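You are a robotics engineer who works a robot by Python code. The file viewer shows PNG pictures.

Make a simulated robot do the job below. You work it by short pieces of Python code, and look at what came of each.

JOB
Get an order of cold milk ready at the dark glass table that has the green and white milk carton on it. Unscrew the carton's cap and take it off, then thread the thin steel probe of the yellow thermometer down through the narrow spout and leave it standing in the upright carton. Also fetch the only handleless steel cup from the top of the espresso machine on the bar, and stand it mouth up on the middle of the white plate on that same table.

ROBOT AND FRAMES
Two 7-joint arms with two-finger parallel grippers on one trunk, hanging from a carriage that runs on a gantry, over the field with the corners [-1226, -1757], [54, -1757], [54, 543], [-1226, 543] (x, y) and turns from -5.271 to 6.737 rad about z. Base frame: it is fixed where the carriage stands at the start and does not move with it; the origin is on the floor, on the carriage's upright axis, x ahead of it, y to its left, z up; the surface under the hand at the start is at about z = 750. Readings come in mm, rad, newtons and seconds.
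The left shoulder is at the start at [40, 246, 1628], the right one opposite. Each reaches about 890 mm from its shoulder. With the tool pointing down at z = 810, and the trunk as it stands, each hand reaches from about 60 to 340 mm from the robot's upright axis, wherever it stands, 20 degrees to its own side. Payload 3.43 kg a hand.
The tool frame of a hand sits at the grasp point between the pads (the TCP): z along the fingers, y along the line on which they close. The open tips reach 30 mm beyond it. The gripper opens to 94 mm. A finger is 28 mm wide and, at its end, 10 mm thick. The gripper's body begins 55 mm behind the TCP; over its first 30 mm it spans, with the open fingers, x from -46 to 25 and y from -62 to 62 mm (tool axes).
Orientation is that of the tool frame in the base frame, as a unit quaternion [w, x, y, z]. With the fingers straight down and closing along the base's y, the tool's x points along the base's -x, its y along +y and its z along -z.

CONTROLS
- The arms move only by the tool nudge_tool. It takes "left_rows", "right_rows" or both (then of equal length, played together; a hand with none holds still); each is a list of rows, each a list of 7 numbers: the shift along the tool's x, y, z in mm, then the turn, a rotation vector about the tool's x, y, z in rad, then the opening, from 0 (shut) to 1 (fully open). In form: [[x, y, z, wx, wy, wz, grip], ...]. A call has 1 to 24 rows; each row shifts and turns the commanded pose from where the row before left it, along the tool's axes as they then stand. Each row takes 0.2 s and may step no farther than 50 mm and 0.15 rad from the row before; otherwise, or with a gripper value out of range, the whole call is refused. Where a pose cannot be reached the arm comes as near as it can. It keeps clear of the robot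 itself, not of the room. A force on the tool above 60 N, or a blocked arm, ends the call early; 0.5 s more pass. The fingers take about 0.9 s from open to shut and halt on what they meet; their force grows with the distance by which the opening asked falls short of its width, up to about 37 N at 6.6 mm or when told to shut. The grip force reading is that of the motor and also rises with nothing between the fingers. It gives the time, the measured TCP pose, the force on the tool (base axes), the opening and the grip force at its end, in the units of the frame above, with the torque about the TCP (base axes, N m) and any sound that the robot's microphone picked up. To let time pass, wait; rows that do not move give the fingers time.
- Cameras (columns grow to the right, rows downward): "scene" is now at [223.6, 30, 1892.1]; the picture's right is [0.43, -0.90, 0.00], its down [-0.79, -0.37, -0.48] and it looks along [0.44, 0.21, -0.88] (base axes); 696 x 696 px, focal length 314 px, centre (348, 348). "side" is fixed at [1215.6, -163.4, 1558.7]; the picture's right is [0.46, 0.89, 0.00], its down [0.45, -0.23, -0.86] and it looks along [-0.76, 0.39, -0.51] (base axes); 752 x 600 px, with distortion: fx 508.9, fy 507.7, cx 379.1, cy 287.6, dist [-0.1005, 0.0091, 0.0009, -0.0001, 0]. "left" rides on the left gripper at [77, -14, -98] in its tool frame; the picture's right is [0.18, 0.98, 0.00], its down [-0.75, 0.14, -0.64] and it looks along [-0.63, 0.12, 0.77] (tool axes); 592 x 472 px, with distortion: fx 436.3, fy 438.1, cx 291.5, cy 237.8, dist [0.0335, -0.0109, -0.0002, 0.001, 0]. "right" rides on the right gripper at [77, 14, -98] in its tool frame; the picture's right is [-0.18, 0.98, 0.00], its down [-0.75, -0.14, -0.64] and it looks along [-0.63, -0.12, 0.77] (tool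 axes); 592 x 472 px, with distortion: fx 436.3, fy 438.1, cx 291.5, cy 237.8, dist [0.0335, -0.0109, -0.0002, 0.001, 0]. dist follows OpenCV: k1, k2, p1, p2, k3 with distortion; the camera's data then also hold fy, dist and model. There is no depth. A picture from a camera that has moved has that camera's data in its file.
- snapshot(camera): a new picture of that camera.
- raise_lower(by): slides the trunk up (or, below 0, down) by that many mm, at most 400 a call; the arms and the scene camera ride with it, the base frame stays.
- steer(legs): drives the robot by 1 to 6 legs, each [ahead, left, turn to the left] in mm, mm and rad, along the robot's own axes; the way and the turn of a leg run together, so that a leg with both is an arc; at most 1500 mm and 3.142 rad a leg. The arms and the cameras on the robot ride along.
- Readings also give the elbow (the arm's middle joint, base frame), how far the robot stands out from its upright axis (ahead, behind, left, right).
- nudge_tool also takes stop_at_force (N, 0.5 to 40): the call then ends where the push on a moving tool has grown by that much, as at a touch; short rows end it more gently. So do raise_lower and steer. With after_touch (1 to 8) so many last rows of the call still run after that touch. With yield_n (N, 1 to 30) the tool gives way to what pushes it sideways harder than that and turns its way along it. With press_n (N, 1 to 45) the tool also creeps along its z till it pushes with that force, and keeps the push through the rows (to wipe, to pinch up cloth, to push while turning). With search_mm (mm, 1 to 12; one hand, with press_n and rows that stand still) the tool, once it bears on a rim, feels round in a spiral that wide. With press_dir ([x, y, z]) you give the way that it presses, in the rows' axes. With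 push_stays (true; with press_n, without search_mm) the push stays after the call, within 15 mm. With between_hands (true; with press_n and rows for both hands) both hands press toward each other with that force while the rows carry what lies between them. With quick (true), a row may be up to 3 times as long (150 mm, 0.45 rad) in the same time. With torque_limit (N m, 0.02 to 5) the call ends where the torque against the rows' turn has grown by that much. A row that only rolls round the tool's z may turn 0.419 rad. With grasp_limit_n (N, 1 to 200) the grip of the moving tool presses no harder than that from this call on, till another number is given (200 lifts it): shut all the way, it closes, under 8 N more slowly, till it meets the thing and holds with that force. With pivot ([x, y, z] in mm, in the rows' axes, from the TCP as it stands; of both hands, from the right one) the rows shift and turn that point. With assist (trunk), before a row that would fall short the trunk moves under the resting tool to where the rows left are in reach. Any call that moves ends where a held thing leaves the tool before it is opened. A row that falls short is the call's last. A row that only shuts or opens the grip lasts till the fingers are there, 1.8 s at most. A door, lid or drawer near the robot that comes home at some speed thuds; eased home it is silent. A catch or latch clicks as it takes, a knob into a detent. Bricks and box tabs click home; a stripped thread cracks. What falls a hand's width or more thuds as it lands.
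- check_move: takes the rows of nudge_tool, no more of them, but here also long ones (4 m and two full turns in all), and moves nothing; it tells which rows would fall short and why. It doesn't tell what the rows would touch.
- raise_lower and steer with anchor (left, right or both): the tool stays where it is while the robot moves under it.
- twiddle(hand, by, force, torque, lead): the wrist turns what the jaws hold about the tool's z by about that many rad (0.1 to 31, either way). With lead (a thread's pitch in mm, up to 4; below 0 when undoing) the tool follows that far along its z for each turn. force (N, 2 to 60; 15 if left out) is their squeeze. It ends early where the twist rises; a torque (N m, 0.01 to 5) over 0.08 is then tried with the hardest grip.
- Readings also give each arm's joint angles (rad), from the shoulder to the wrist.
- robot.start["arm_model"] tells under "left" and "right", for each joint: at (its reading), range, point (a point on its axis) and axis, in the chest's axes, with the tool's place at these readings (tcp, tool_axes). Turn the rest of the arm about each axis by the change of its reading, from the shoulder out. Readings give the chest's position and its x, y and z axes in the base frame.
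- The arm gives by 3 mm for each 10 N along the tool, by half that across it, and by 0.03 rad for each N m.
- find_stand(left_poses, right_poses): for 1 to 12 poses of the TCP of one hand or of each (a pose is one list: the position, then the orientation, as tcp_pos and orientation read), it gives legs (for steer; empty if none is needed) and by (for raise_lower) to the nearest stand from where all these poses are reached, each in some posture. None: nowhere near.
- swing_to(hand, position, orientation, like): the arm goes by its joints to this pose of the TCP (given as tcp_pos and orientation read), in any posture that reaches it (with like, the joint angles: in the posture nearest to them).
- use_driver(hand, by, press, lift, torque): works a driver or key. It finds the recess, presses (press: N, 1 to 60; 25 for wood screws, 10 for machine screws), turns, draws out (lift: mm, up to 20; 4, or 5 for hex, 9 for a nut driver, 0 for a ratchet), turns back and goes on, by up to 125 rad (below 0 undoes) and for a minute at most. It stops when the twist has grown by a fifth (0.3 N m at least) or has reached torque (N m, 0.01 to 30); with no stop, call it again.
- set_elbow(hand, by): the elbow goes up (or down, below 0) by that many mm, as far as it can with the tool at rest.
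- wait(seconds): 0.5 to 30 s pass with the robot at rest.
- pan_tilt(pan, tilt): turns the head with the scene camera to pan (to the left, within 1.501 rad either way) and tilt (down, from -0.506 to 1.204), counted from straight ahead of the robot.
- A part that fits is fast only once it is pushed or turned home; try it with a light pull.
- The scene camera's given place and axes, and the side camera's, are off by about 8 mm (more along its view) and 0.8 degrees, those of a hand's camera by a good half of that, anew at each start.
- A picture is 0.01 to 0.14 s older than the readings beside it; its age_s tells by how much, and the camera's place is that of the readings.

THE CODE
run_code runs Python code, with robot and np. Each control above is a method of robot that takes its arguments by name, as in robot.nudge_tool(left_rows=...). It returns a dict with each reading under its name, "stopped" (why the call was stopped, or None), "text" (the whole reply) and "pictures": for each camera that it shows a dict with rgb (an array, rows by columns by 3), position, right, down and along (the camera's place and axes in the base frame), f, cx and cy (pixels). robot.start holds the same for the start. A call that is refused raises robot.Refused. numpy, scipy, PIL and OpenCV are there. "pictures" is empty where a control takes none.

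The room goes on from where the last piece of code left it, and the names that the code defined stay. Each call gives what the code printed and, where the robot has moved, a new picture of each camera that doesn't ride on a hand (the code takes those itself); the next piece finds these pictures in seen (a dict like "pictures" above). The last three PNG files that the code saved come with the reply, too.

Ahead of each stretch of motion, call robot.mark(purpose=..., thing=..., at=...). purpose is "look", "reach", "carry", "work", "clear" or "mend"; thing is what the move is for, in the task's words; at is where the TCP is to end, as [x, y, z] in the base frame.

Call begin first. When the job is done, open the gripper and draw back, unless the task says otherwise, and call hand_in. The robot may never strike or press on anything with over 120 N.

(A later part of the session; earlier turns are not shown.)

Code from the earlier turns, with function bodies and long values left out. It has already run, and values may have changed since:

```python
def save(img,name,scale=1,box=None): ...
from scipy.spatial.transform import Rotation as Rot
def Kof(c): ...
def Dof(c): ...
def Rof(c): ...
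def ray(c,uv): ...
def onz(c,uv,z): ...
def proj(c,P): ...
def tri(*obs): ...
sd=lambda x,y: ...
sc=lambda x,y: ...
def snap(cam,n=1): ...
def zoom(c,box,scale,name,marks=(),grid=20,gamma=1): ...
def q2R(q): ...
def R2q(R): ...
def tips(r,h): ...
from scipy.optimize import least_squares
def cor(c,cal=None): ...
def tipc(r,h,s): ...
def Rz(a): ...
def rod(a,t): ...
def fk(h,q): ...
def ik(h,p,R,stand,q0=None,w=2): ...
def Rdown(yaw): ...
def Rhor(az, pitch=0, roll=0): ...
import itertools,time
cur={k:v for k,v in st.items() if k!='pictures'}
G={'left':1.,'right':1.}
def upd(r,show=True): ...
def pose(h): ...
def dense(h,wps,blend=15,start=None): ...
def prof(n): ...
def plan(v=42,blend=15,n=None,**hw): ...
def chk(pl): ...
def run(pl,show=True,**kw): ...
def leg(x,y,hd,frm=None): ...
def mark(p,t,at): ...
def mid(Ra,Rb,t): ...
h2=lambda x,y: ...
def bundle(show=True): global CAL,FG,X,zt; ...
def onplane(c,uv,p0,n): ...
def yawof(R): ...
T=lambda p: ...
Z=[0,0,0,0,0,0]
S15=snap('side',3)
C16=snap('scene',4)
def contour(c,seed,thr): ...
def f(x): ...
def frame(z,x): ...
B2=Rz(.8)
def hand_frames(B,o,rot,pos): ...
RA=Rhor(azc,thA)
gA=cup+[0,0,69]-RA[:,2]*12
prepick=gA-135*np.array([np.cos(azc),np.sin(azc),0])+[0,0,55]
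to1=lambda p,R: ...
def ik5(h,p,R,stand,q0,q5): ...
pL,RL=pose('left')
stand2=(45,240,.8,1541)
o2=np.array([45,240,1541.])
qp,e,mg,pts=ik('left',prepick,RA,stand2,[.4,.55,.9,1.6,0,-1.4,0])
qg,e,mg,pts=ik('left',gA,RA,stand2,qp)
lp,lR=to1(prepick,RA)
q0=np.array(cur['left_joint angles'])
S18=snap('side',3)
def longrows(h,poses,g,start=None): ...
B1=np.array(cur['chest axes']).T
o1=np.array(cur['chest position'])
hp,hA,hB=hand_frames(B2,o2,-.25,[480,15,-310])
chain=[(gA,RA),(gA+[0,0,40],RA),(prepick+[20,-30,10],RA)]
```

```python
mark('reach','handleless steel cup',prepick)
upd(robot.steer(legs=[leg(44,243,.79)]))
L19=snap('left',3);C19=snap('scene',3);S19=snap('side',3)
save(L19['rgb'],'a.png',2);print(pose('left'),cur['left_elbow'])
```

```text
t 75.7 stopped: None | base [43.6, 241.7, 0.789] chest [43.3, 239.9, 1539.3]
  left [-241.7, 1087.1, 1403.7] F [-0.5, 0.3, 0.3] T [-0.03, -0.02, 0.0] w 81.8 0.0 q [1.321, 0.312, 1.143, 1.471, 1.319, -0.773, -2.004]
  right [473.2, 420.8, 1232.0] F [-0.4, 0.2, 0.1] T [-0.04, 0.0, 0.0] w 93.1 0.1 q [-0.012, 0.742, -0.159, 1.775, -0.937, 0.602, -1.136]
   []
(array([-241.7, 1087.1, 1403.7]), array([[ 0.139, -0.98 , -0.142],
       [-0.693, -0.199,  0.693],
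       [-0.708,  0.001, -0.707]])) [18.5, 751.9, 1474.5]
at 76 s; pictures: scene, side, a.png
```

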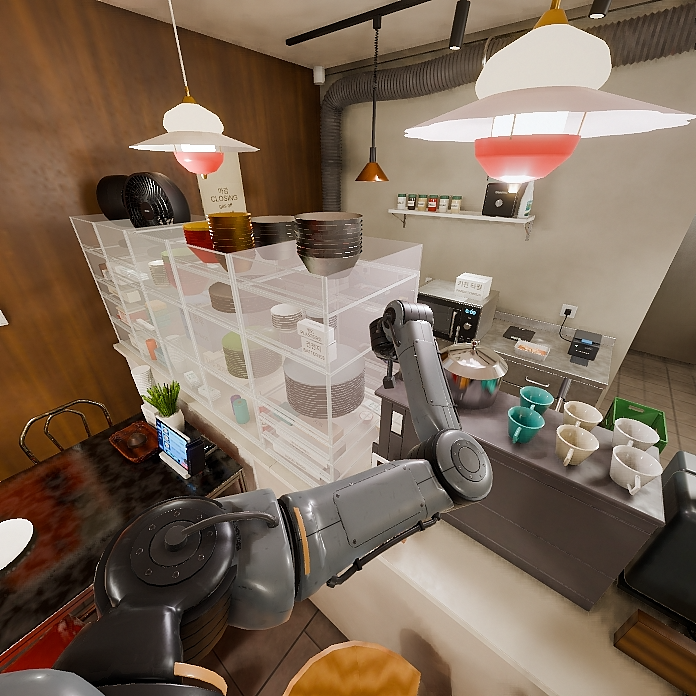

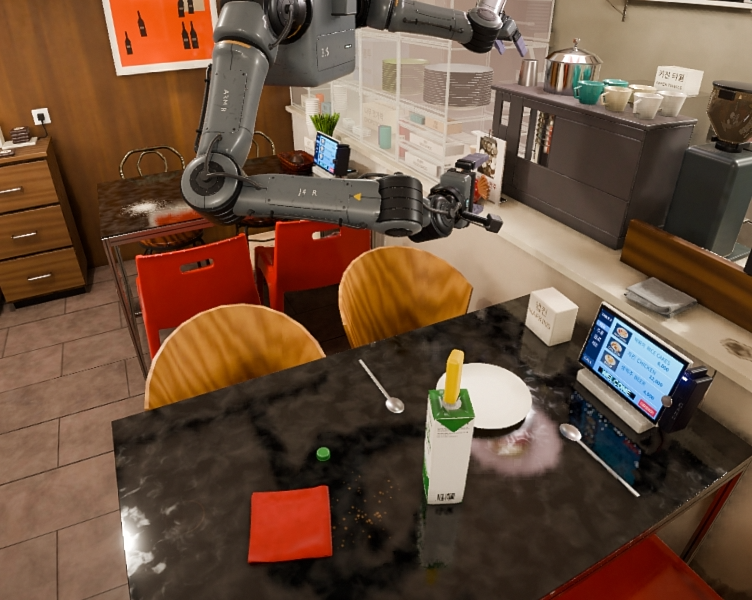

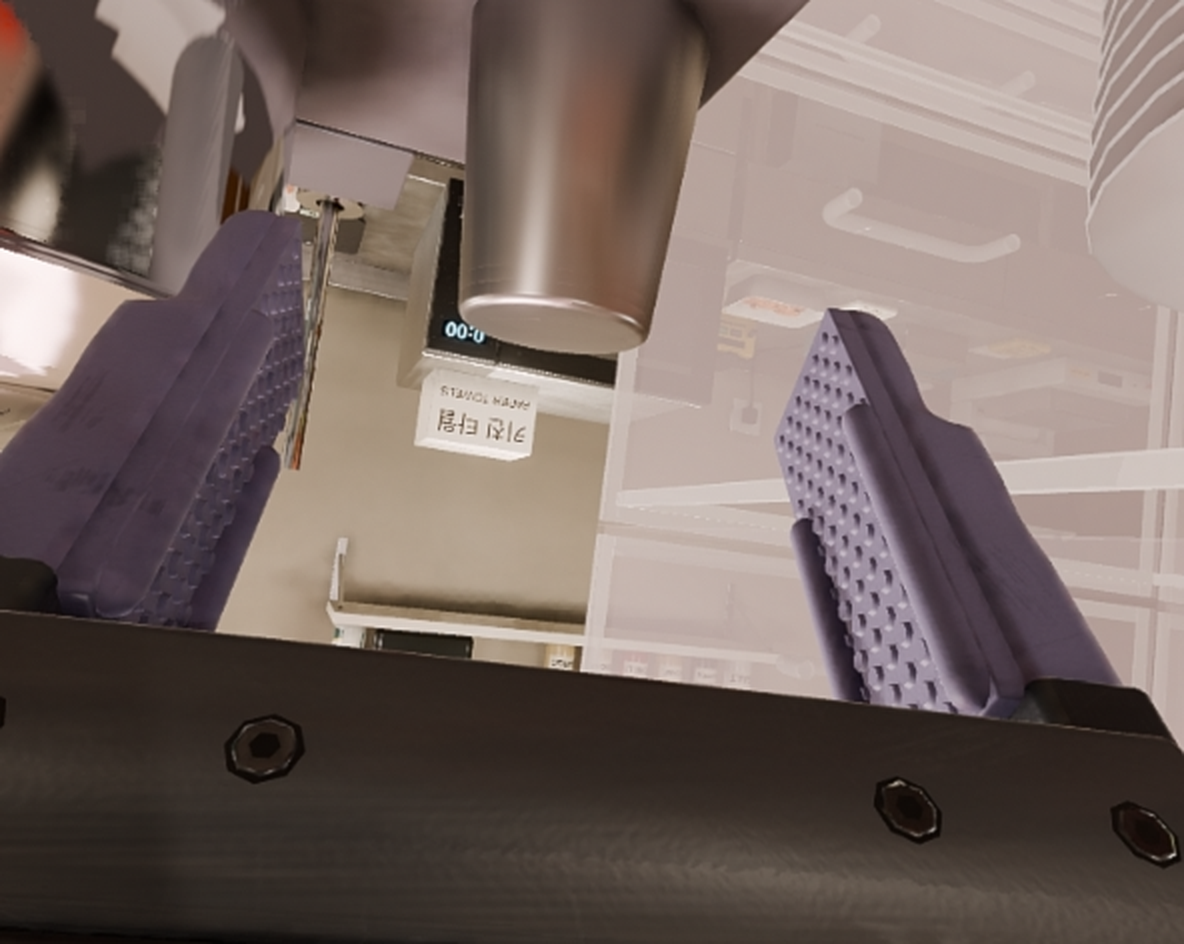

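```python
l=cor(L19)
print(tri((l,h2(554,324)),(cor(S15),(529.7,59.8))),tri((l,h2(554,324)),(cor(S15),(529.7,59.8)),(cor(C16),(242.6,283.2))))
sil=[(l,h2(470,40),1),(l,h2(466,170),1),(l,h2(459,298),1),(l,h2(707,70),1),(l,h2(680,200),1),(l,h2(650,330),1),
(cor(S15),(521.7,61),3),(cor(S15),(537.7,61),3),(cor(S15),(517.6,82),3),(cor(S15),(536.5,83),3),(cor(C16),(233.6,285),3),(cor(C16),(251.5,284),3),(cor(C16),(234.5,307),3),(cor(C16),(257,306),3)]
def f(x):
    cx,cy,zt_,rt,rb=x;res=[]
    for c,uv,s in sil:
        o,d=ray(c,uv);t=np.dot(np.array([cx,cy])-o[:2],d[:2])/np.dot(d[:2],d[:2]);p=o+t*d
        res.append((np.linalg.norm(p[:2]-[cx,cy])-(rb+(rt-rb)*(p[2]-1260)/(zt_-1260)))/s)
    res+=list((proj(l,[cx,cy,zt_])-h2(554,326))/2);res+=list((proj(cor(S15),[cx,cy,zt_])-(529.7,59.6))/1);res+=list((proj(cor(C16),[cx,cy,zt_])-(242.6,283.2))/1.5)
    return res
s=least_squares(f,[-275,1224,1350,27,36]);print(s.x,np.round(s.fun,1));CU=s.x
print('dome edge',onplane(l,h2(297,120),[-105,1262,0],[-.1,1,0]),'shelf far corner ray',onplane(l,h2(600,530),[-365,1385,0],[0,1,0]))
```

```text
(array([-275.958, 1220.871, 1349.945]), [1.6, 1.6]) (array([-274.668, 1220.919, 1350.315]), [2.5, 1.3, 2.2])
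[-276.896 1222.98  1348.808   29.047   37.42 ] [ 0.2 -0.2  0.2  0.1  0.6  0.2 -0.3 -0.2 -0.6 -0.7 -1.4  0.2 -0.3 -0.1 -0.1  0.4  0.   0.9 -0.6  0.3]
dome edge [-193.62  1253.138 1293.225] shelf far corner ray [-358.669 1385.    1402.412]
at 76 s; pictures: none, as the robot has not moved
```

```python
cup=np.array([CU[0],CU[1],1260.]);gA=cup+[0,0,69]-RA[:,2]*12
pl=plan(left=[(gA-RA[:,2]*55,RA),(gA,RA)],v=30,blend=15)
c=robot.check_move(**pl)['text'];print(c,gA)
if 'short' not in c:
    mark('reach','handleless steel cup',gA);run(pl)
L20=snap('left',2);S20=snap('side',3)
pL,RL=pose('left');print(RL.T@(gA-pL))
zoom(L20,(0,0,592,472),2,'a.png',proj(cor(L20),[cup+[0,0,z]+s*RA[:,1]*(37.3-8.5*z/89) for z in (0,30,60,89) for s in (-1,0,1)]),grid=0);zoom(S20,(470,10,590,110),8,'b.png',gamma=.8)
```

```text
every row is in reach [-275.132 1214.68  1337.485]
t 77.4 stopped: None | base [43.6, 241.9, 0.789] chest [43.3, 240.1, 1539.3]
  left [-273.7, 1214.1, 1337.3] F [-0.5, 0.4, 0.6] T [0.03, -0.02, -0.02] w 81.8 0.1 q [1.363, 0.641, 1.286, 0.679, 0.82, -0.529, -1.485]
  right [473.1, 421.0, 1231.9] F [0.1, 0.3, -0.2] T [-0.02, 0.02, 0.0] w 93.1 0.0 q [-0.012, 0.742, -0.159, 1.775, -0.937, 0.602, -1.136]
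   ["left joints allow a turn about the tool's z of: [4.538, -5.934]"]
[-0.741  1.284  0.474]
at 77 s; pictures: scene, side, a.png, b.png
```

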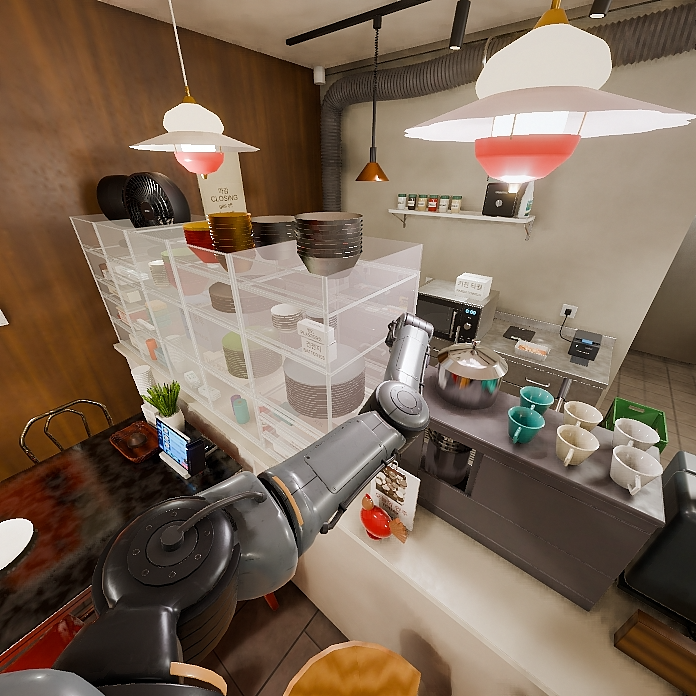

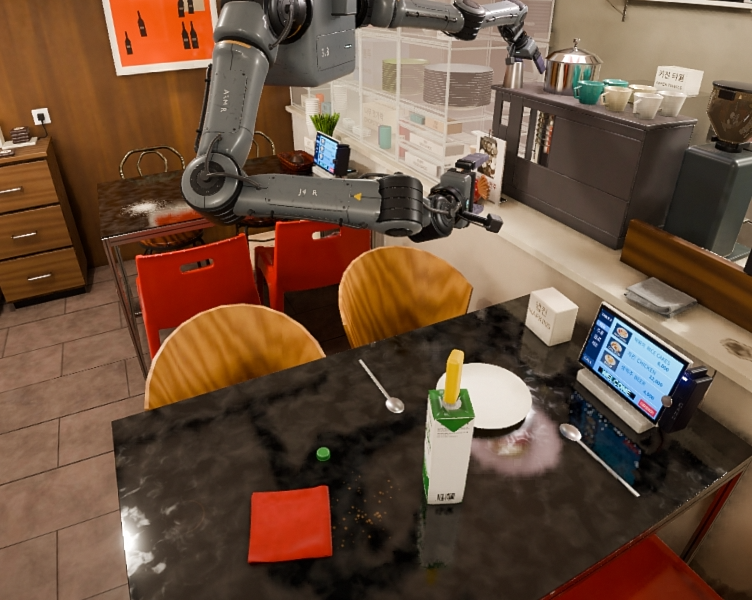

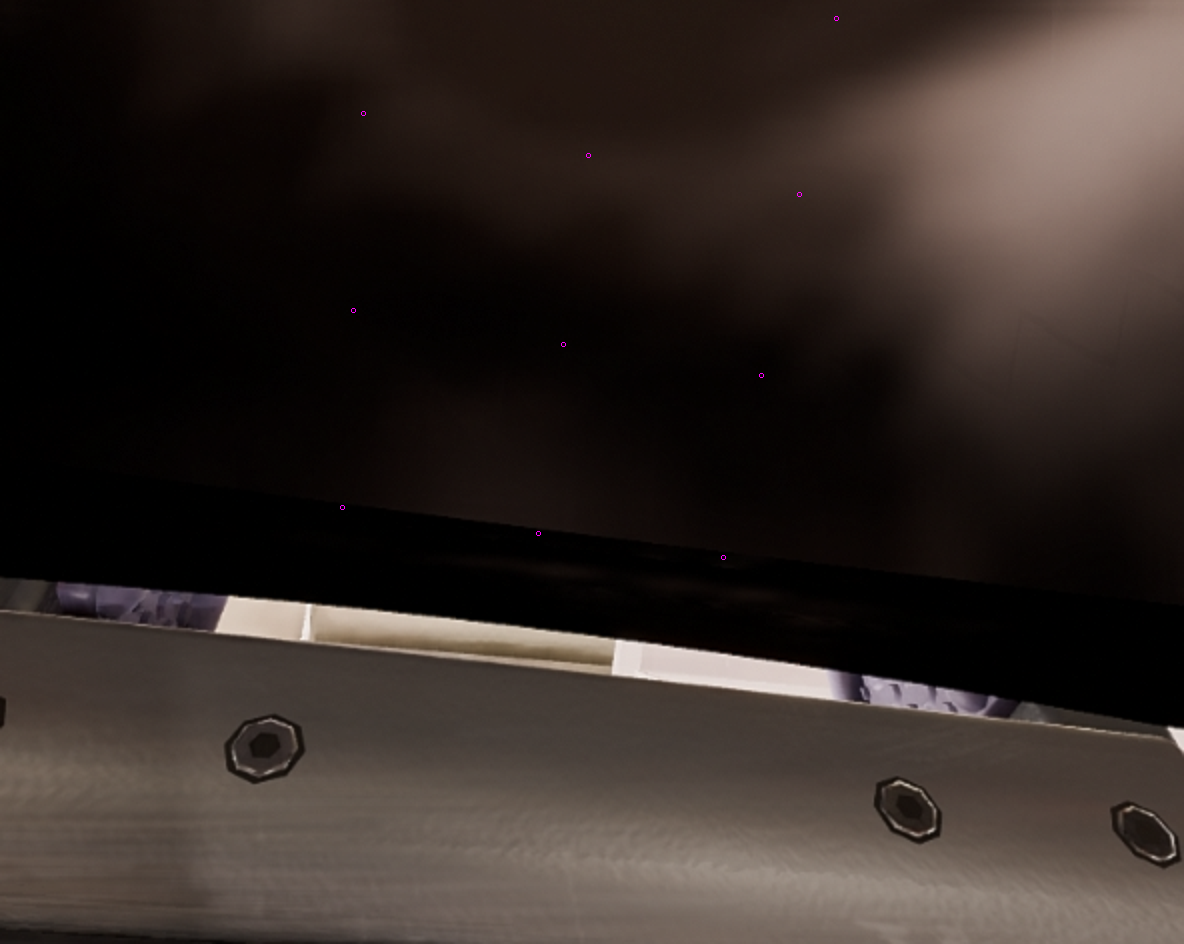

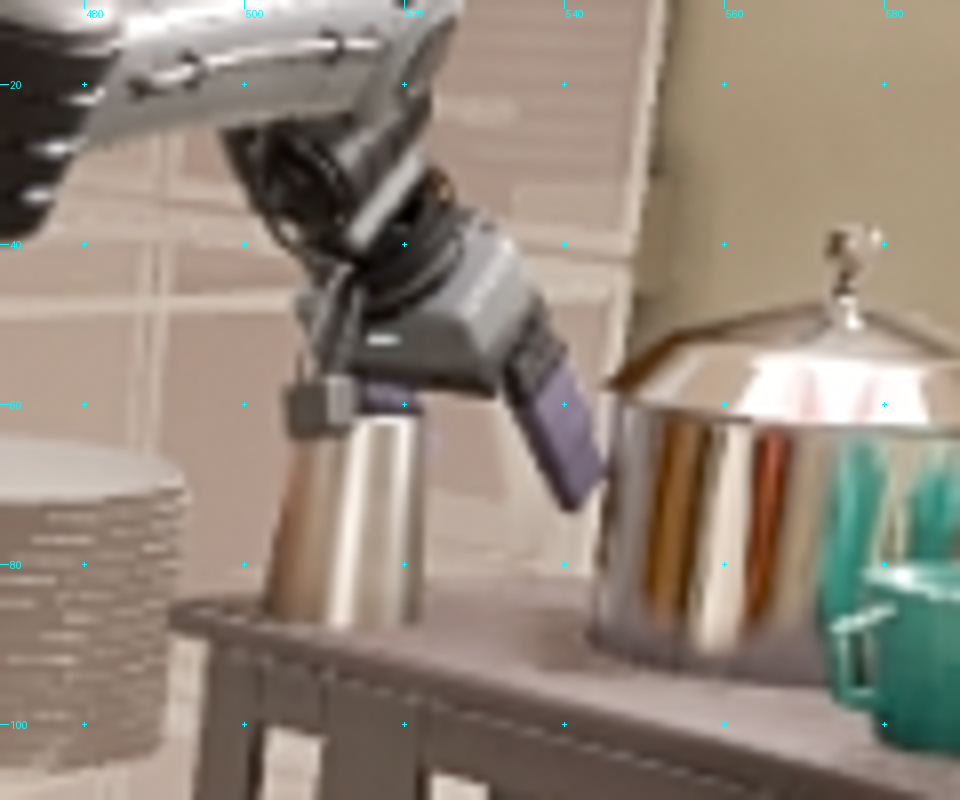

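```python
L21=snap('left',4);S21=snap('side',4);C21=snap('scene',4)
print(L21['r'].get('clock'),cor(L21)['position'],cor(L21)['along'])
zoom(L21,(0,0,592,472),2,'a.png',grid=0,gamma=.45);zoom(S21,(485,35,555,100),14,'b.png',gamma=.8,grid=5);zoom(C21,(360,300,480,440),7,'c.png',gamma=.8,grid=10)
s=cor(S21)
for x in (-290,-280,-270,-260,-250,-240): print(x,onplane(s,(512.2,85.5),[x,0,0],[1,0,0]))
print(np.abs(S21['rgb'][55:95,495:545].astype(float)-S20['rgb'][55:95,495:545]).mean())
```

```text
None [-239.691 1097.003 1352.013] [-0.323  0.942 -0.094]
-290 [-290.    1164.039 1261.129]
-280 [-280.    1155.219 1263.101]
-270 [-270.    1146.4   1265.074]
-260 [-260.    1137.58  1267.047]
-250 [-250.   1128.76 1269.02]
-240 [-240.    1119.941 1270.993]
0.49283333333333335
at 77 s; pictures: a.png, b.png, c.png
```

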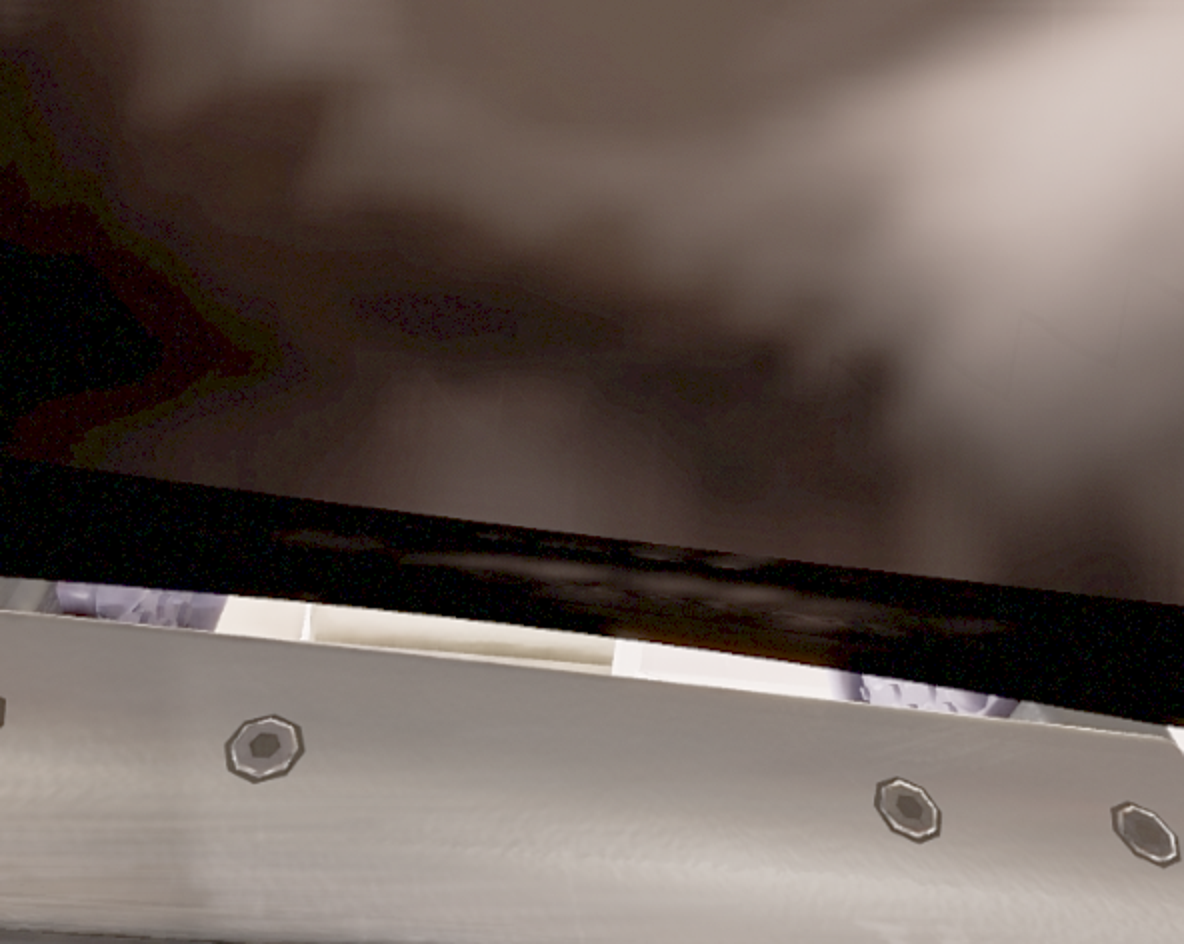

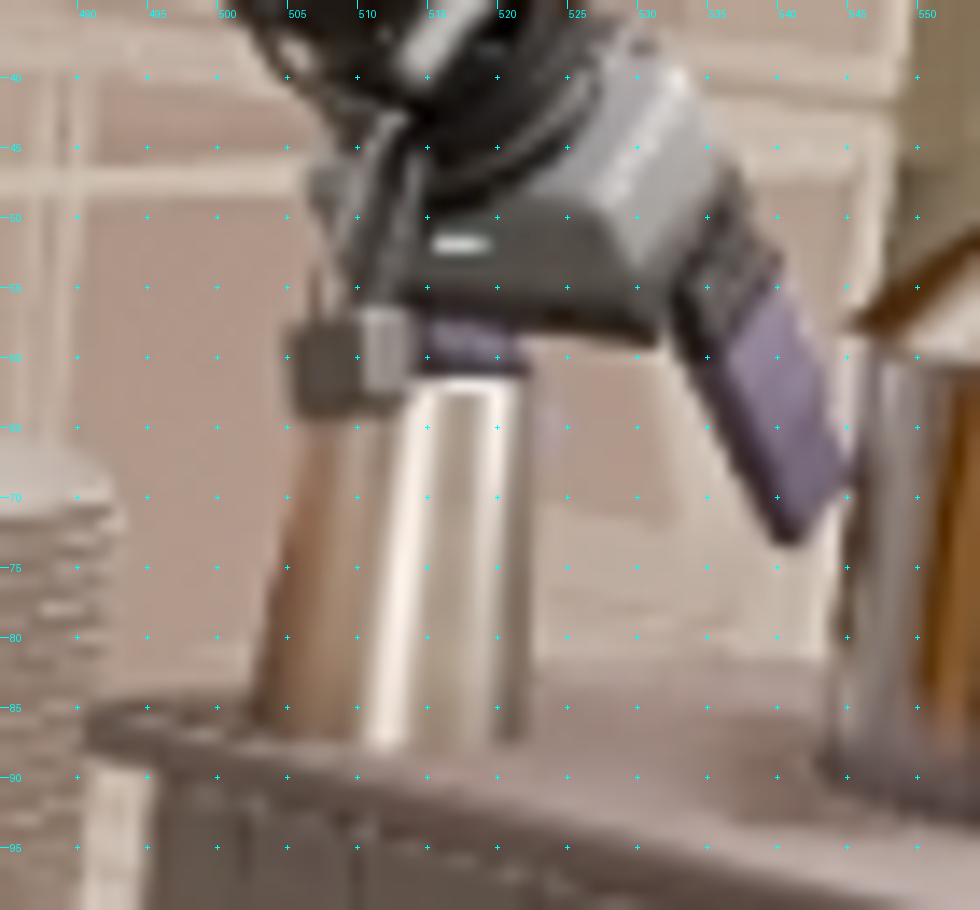

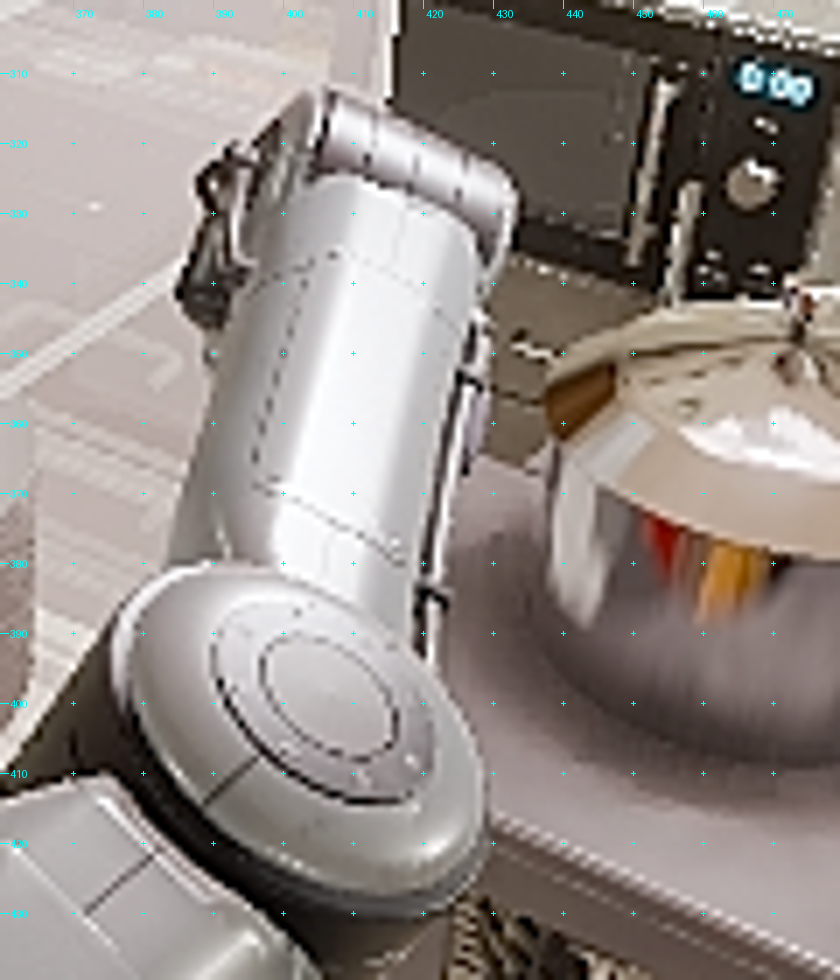

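```python
l=cor(L21)
rim=[h2(*uv) for uv in [(10,460),(400,508),(800,551),(1175,606),(10,577),(300,602),(600,636),(900,678),(1170,726)]]
off=proj(cor(S15),[CU[0],CU[1],1260+6])-(527,82)
off2=proj(cor(S15),np.array([CU[0],CU[1],1346]))-(529.7,60.8)
print(off,off2)
def f(x):
    res=[(np.linalg.norm(onz(l,(uv[0],uv[1]+x[3]+x[4]*(uv[0]-290)),x[2])[:2]-x[:2])-26.5)/(.5 if i<4 else 2) for i,uv in enumerate(rim)]
    res+=[x[3]/3,x[4]/.005,(proj(s,[x[0],x[1],1266])-off-(512.5,84))[0]/.4]
    return res
so=least_squares(f,[-256,1134,1350,0,0]);print(so.x,np.round(so.fun,1))
pL,RL=pose('left');print(RL.T@(np.array([so.x[0],so.x[1],1329])-pL))
```

```text
[-0.074  1.853] [-0.068  0.514]
[-222.324 1100.836 1350.948  -15.152   -0.032] [ 0.7 -4.3 -1.9  5.5  0.5  0.3 -0.2 -0.6 -2.3 -5.1 -6.4 -3.2]
[ 91.772 -27.271 -79.821]
at 77 s; pictures: none, as the robot has not moved
```

```python
cup=np.array([-252.5,1131,1260.]);gA=cup+[0,0,69]-RA[:,2]*12
pl=plan(left=[((pL+gA)/2+[0,0,4],RA,1.),(gA,RA,1.)],v=20,blend=15)
c=robot.check_move(**pl)['text'];print(c,gA)
if 'short' not in c:
    mark('mend','handleless steel cup',gA);run(pl)
L22=snap('left',2);S22=snap('side',3)
pL,RL=pose('left');print(RL.T@(gA-pL))
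zoom(L22,(0,0,592,472),2,'a.png',proj(cor(L22),[cup+[0,0,z]+s*RA[:,1]*(37.3-8.5*z/89) for z in (0,30,60,89) for s in (-1,0,1)]),grid=0,gamma=.8);zoom(S22,(470,10,590,110),8,'b.png',gamma=.8)
```

```text
every row is in reach [-250.736 1122.7   1337.485]
t 79.2 stopped: None | base [43.6, 241.9, 0.789] chest [43.3, 240.0, 1539.4]
  left [-250.0, 1121.6, 1337.6] F [0.3, 0.1, -0.2] T [0.04, 0.02, -0.01] w 91.4 0.0 q [1.25, 0.33, 1.281, 1.321, 1.03, -0.747, -1.761]
  right [473.2, 421.0, 1232.0] F [-1.0, -0.6, 0.1] T [-0.03, -0.02, 0.0] w 93.1 0.2 q [-0.012, 0.742, -0.159, 1.773, -0.937, 0.602, -1.136]
   ["left joints allow a turn about the tool's z of: [4.887, -6.283]"]
[-0.784  0.485  0.956]
at 79 s; pictures: scene, side, a.png, b.png
```

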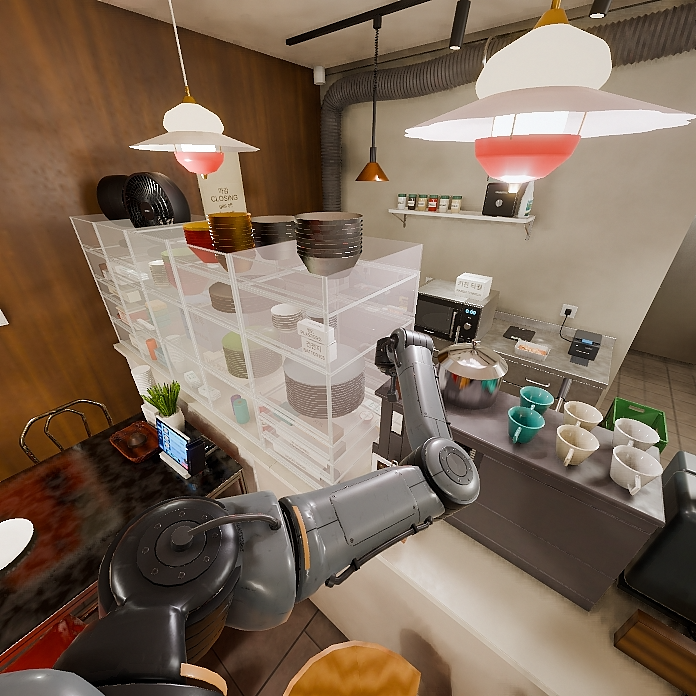

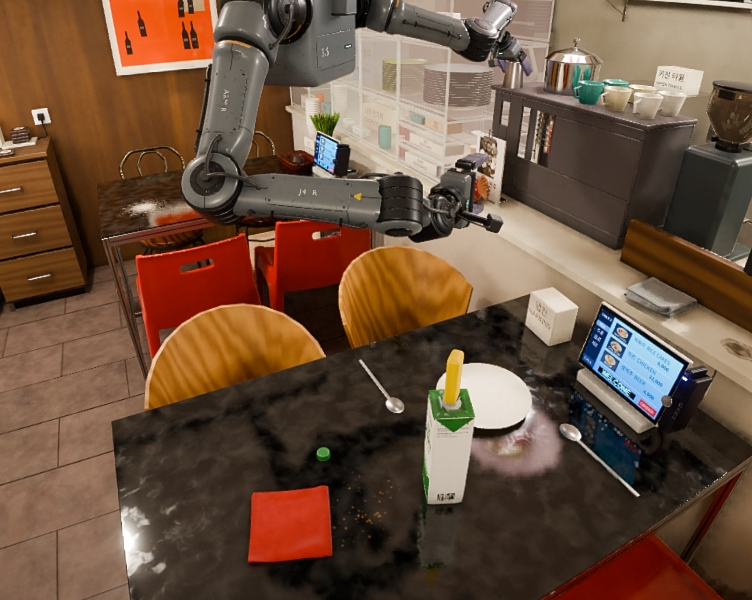

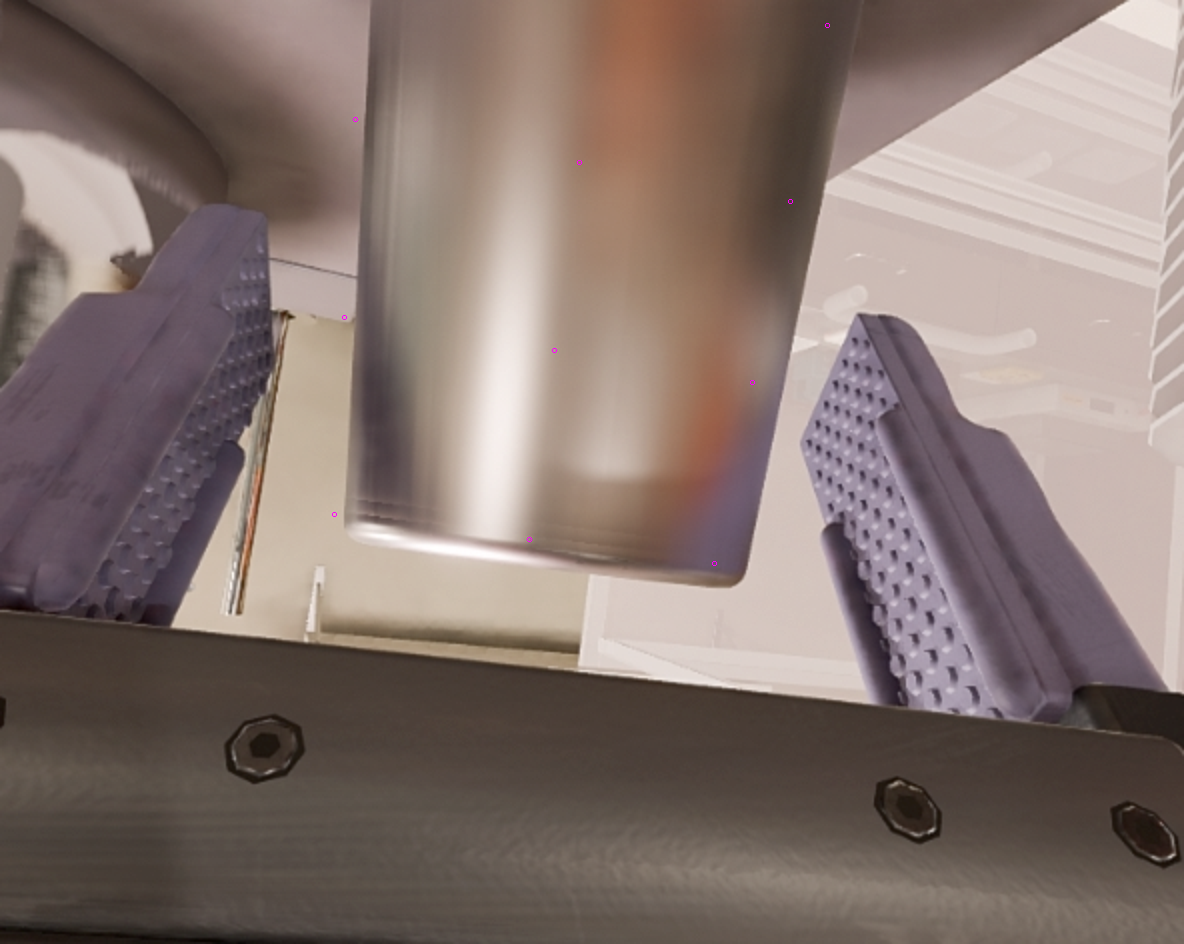

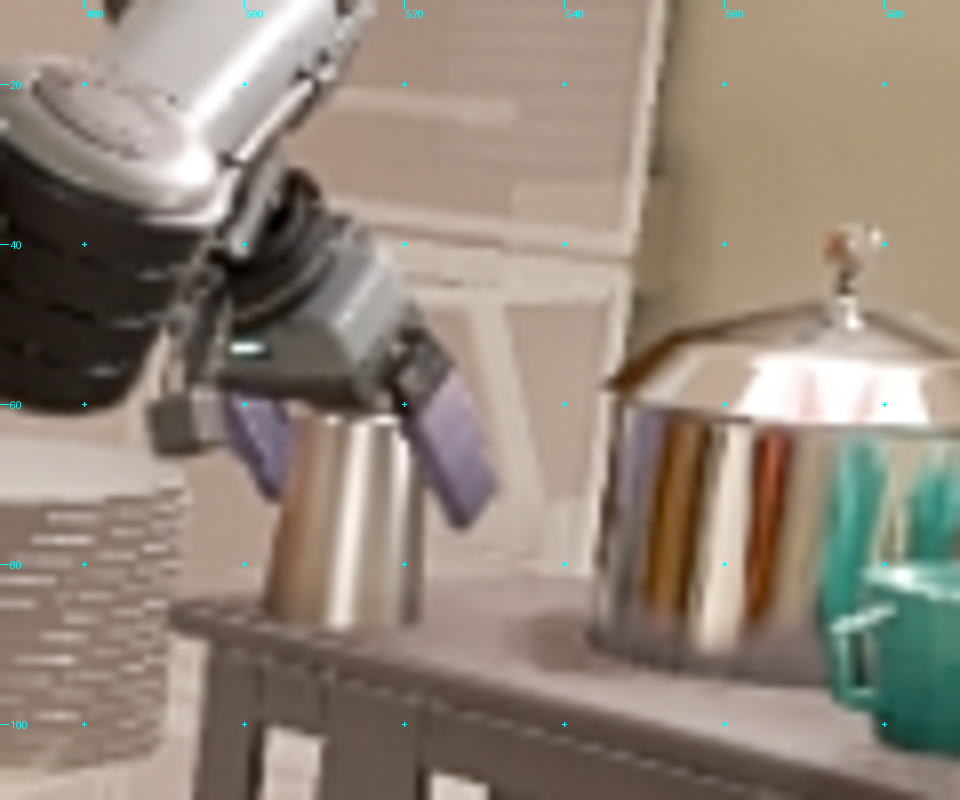

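```python
l2=cor(L22)
sil2=[(l2,h2(371,10),.5),(l2,h2(358,260),.5),(l2,h2(346,510),.5),(l2,h2(863,10),.5),(l2,h2(803,300),.5),(l2,h2(749,560),.5)]
def f(x):
    cx,cy,rt,rb=x;res=[]
    for c,uv,sg in sil2:
        o,d=ray(c,uv);t=np.dot(np.array([cx,cy])-o[:2],d[:2])/np.dot(d[:2],d[:2]);p=o+t*d
        res.append((np.linalg.norm(p[:2]-[cx,cy])-(rb+(rt-rb)*(p[2]-1260)/90))/sg)
    res+=[(rt-29)/.7,(rb-37.4)/.7,(proj(cor(S21),[cx,cy,1266])-off-(512.5,84))[0]/.4]
    return res
so=least_squares(f,[-255,1131,29,37]);print(so.x,np.round(so.fun,1))
cup=np.array([so.x[0],so.x[1],1260.]);print('top',onplane(l2,h2(545,566),cup,RA[:,2]*[1,1,0]))
gA=cup+[0,0,69]-RA[:,2]*11;d=RL.T@(gA-pL);print(d)
if np.linalg.norm(d)<8:
    mark('reach','handleless steel cup',gA)
    upd(robot.nudge_tool(left_rows=[[float(x) for x in d]+[0,0,0,.87],Z+[0]],grasp_limit_n=28));G['left']=0
L23=snap('left',2);pL,RL=pose('left')
zoom(L23,(0,0,592,472),2,'a.png',proj(cor(L23),[cup+[0,0,z]+s*RA[:,1]*(37.3-8.5*z/89) for z in (0,30,60,89) for s in (-1,0,1)]),grid=0,gamma=.8)
mouthT=RL.T@(cup-pL);axT=RL.T@[0,0,-1.];print(mouthT,axT)
```

```text
[-255.365 1131.432   29.764   38.126] [ 0.3  0.3 -0.2  0.1  0.5  0.5  1.1  1.  -1.8]
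top [-255.552 1131.392 1352.621]
[-1.502  3.188  2.692]
t 80.6 stopped: None | base [43.6, 241.9, 0.789] chest [43.3, 240.0, 1539.4]
  left [-254.4, 1125.1, 1335.7] F [0.6, 0.8, -0.6] T [0.0, 0.02, -0.01] w 61.8 17.9 q [1.25, 0.344, 1.286, 1.306, 1.021, -0.747, -1.756]
  right [473.1, 421.0, 1231.9] F [0.4, -0.3, 0.0] T [-0.02, -0.01, 0.01] w 93.1 0.0 q [-0.012, 0.742, -0.159, 1.773, -0.937, 0.602, -1.136]
   ["left joints allow a turn about the tool's z of: [4.887, -6.283]"]
[49.335 -0.361 57.77 ] [0.711 0.001 0.703]
at 81 s; pictures: scene, side, a.png
```

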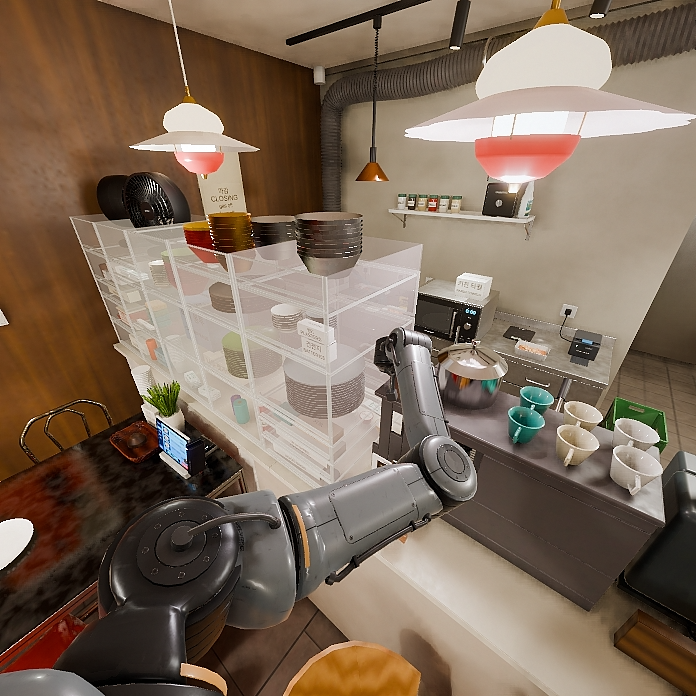

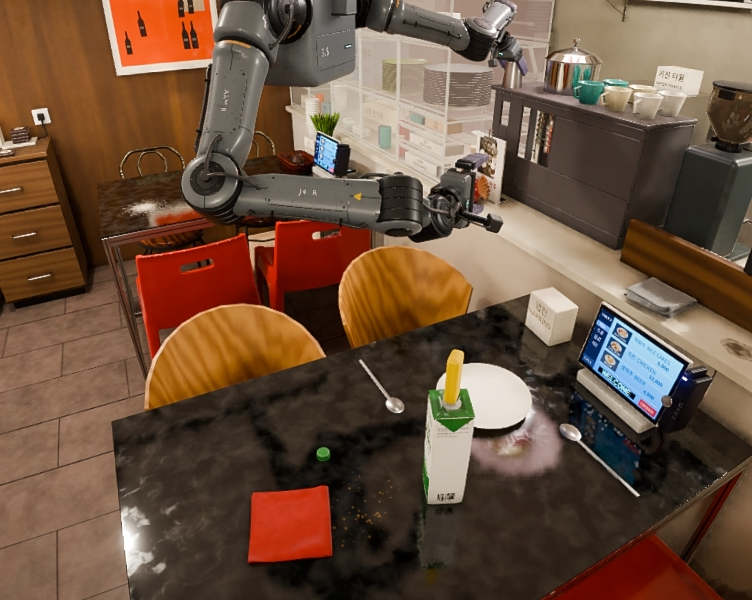

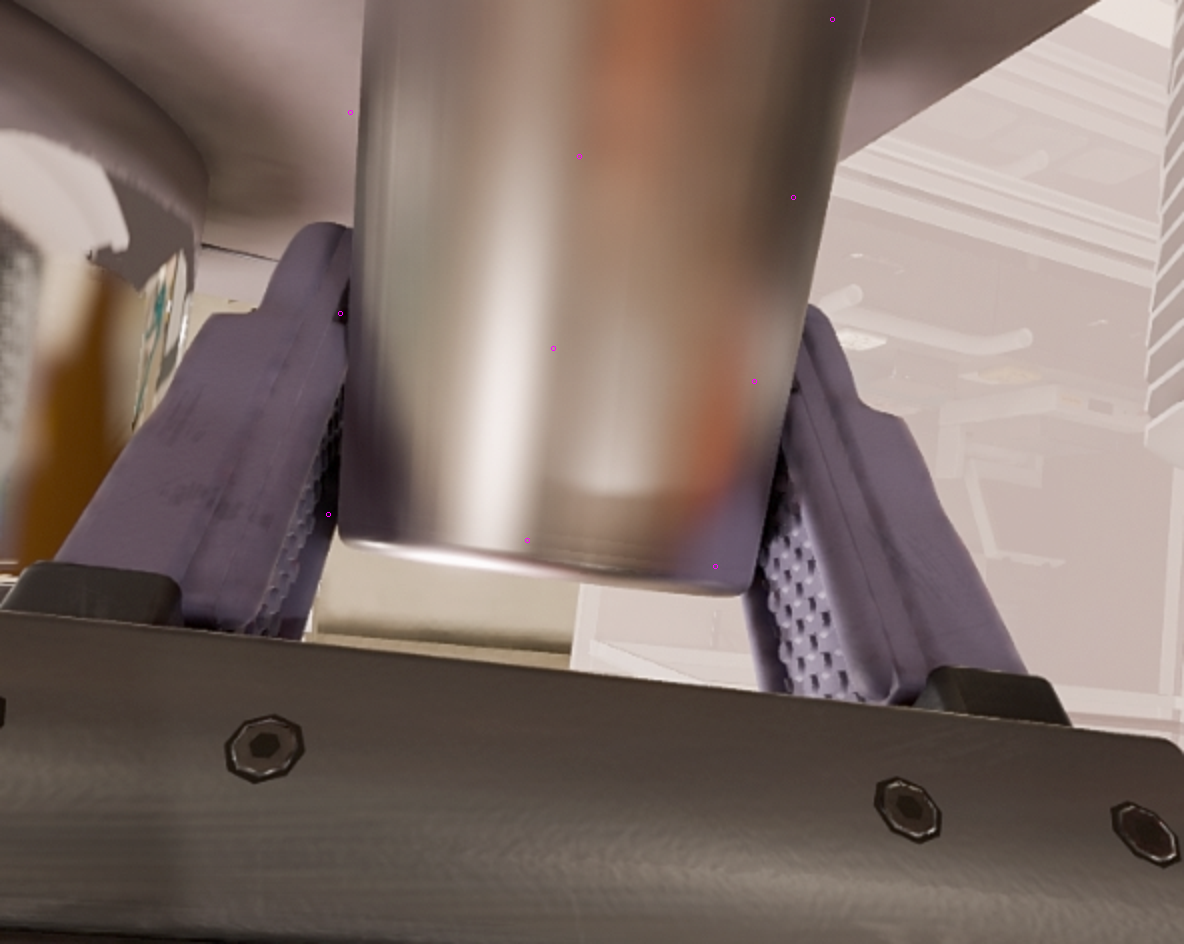

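```python
rng=np.random.default_rng(0)
pR,RR=pose('right');azH=.789-.25-np.pi/4;hA=Rhor(azH,0,-np.pi/2)
hp=pR+RR[:,2]*110-hA@mouthT;print(hp,hA@axT,RR[:,2])
pL,RL=pose('left');found=[];t=time.time();from collections import Counter;why=Counter()
for i in range(70):
    u=lambda a,b:float(rng.uniform(a,b))
    par=[(u(-190,-120),u(1000,1040),u(1345,1385),u(1.3,1.8),u(.3,.8),u(-.4,.1)),(u(-20,120),u(860,980),u(1180,1340),u(.5,1.3),u(0,.6),u(-1,0)),(u(230,340),u(700,850),u(1150,1280),u(-.1,.6),u(-.1,.4),u(-1.5,-.5))]
    w=[(pL+[0,0,28],RL)]+[(np.array(p[:3]),Rhor(*p[3:])) for p in par]+[(hp,hA)]
    tx=robot.check_move(left_rows=longrows('left',w,0))['text']
    if 'short' not in tx: found.append((par,w));print(np.round(par,2))
    else: why[tx[28:70]]+=1
    if time.time()-t>50 or len(found)>5: break
print(i,len(found),time.time()-t,why)
```

```text
[ 373.003  577.552 1231.239] [ 0.508 -0.861 -0.001] [-0.51   0.86  -0.003]
[[-169.02 1016.91 1346.13    1.36    0.64   -0.08]
 [  66.15  906.04 1339.55    1.28    0.41   -0.35]
 [ 305.73  758.34 1167.56    0.41    0.16   -1.19]]
[[-166.47 1006.01 1363.01    1.7     0.42   -0.37]
 [  36.64  883.82 1194.52    0.96    0.18   -0.33]
 [ 251.95  841.32 1197.46   -0.03    0.21   -0.57]]
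[[-161.54 1036.4  1346.72    1.71    0.51    0.01]
 [ -18.61  903.81 1192.58    1.02    0.16   -0.3 ]
 [ 333.82  719.02 1262.42   -0.06    0.09   -1.07]]
[[-137.89 1034.08 1350.56    1.65    0.71    0.09]
 [  98.13  910.89 1336.75    1.28    0.3    -0.25]
 [ 330.52  771.42 1262.29    0.39    0.05   -0.73]]
[[-141.27 1013.12 1352.02    1.64    0.48   -0.24]
 [ 112.11  883.92 1261.95    0.52    0.1    -0.12]
 [ 316.82  783.53 1178.92    0.29   -0.09   -0.79]]
[[-140.19 1033.76 1372.11    1.48    0.59   -0.12]
 [ 111.12  906.52 1206.37    1.2     0.54   -0.95]
 [ 251.8   795.44 1252.55    0.32   -0.     -1.38]]
25 6 27.306562185287476 Counter({'row 4, 5 (row 4: joint 2, 3 at its end (1 ': 8, 'row 4, 5 (row 4: the arm would meet the ro': 3, 'row 4, 5 (row 4: joint 5, 7 at its end (1 ': 1, 'row 4, 5 (row 4: joint 2, 3, 5 at its end ': 1, 'row 4, 5 (row 4: joint 2, 7 at its end (1 ': 1, 'row 5 (row 5: joint 2, 3, 5 at its end (1 ': 1, 'row 3, 4, 5 (row 3: joint 2, 3 at its end ': 1, 'row 3, 4, 5 (row 3: the arm would meet the': 1, 'row 5 (row 5: joint 2, 5 at its end (1 is ': 1, 'row 3, 4, 5 (row 3: joint 3, 7 at its end ': 1, 'row 5 (row 5: joint 2, 3 at its end (1 is ': 1})
at 81 s; pictures: scene, side
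```

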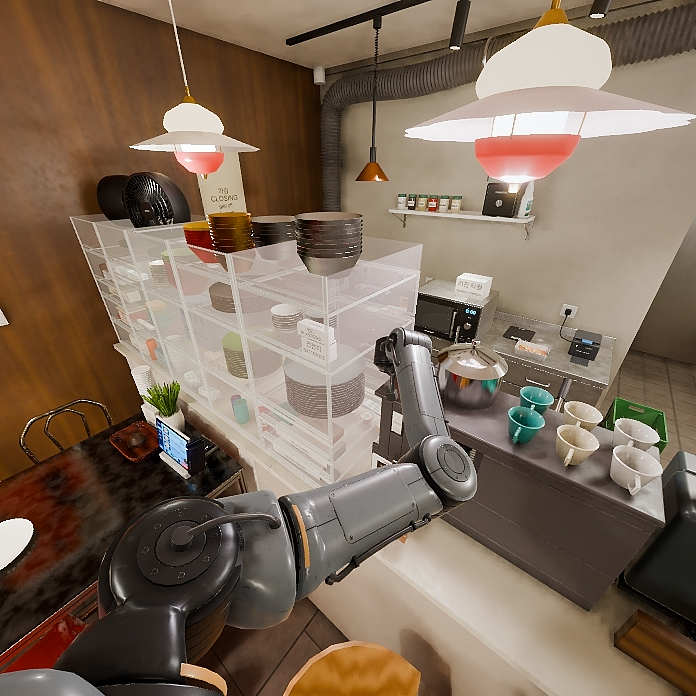

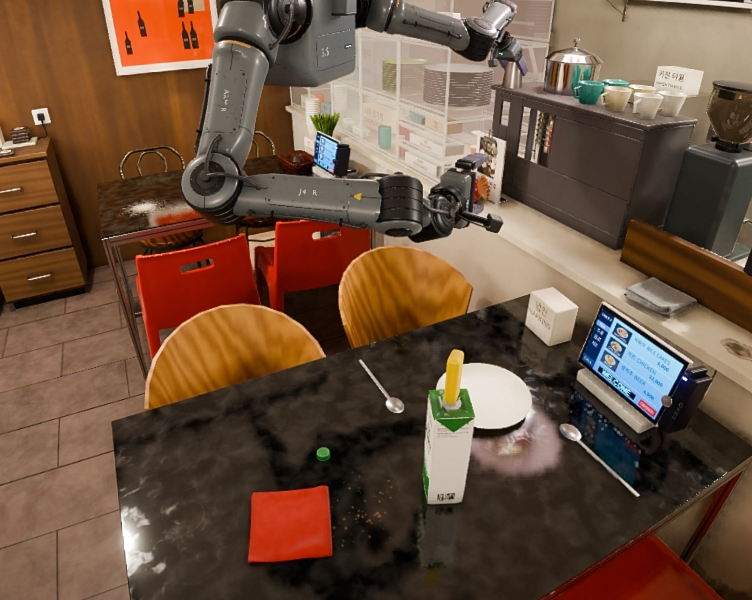

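```python
ok=False
for par in [[(-155,1025,1358,1.62,.55,-.15),(60,905,1270,1.12,.25,-.4),(295,775,1228,.35,.05,-1.0)],[(-155,1025,1358,1.66,.5,-.15),(60,905,1240,1.15,.2,-.35),(300,790,1215,.4,.05,-.9)]]+[f_[0] for f_ in found]:
    w=[(pL+[0,0,32],RL)]+[(np.array(p[:3]),Rhor(*p[3:])) for p in par]+[(hp,hA)]
    pl=plan(left=w,blend=22,n=24)
    a=np.array(pl['left_rows']);mx=np.linalg.norm(a[:,:3],axis=1).max(),np.linalg.norm(a[:,3:6],axis=1).max()
    tx=robot.check_move(**pl)['text'];print(mx,tx)
    if 'short' not in tx and mx[0]<50 and mx[1]<.15: ok=True;break
if ok:
    mark('carry','handleless steel cup',hp);r=run(pl)
    if not r['stopped']:
        mark('look','handleless steel cup',hp);upd(robot.pan_tilt(pan=-.25,tilt=1.1),False)
L24=snap('left',2);R24=snap('right',2);S24=snap('side',3);C24=snap('scene',3)
save(L24['rgb'],'a.png',2);save(R24['rgb'],'b.png',2)
```

```text
(np.float64(45.40000539165523), np.float64(0.136336352527494)) every row is in reach
t 88.1 stopped: None | base [43.5, 242.0, 0.789] chest [43.2, 240.1, 1539.4]
  left [370.5, 575.5, 1233.7] F [-0.7, 1.0, -0.5] T [0.0, 0.03, 0.02] w 61.4 25.2 q [-0.056, -0.141, 0.094, 1.805, -1.164, -0.19, 1.67]
  right [472.9, 421.1, 1232.1] F [-1.2, 1.5, 0.0] T [0.03, 0.0, 0.03] w 93.1 0.0 q [-0.012, 0.742, -0.159, 1.775, -0.937, 0.6, -1.136]
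   ["left joints allow a turn about the tool's z of: [5.236, -0.524]"]
at 90 s; pictures: scene, side, a.png, b.png
```

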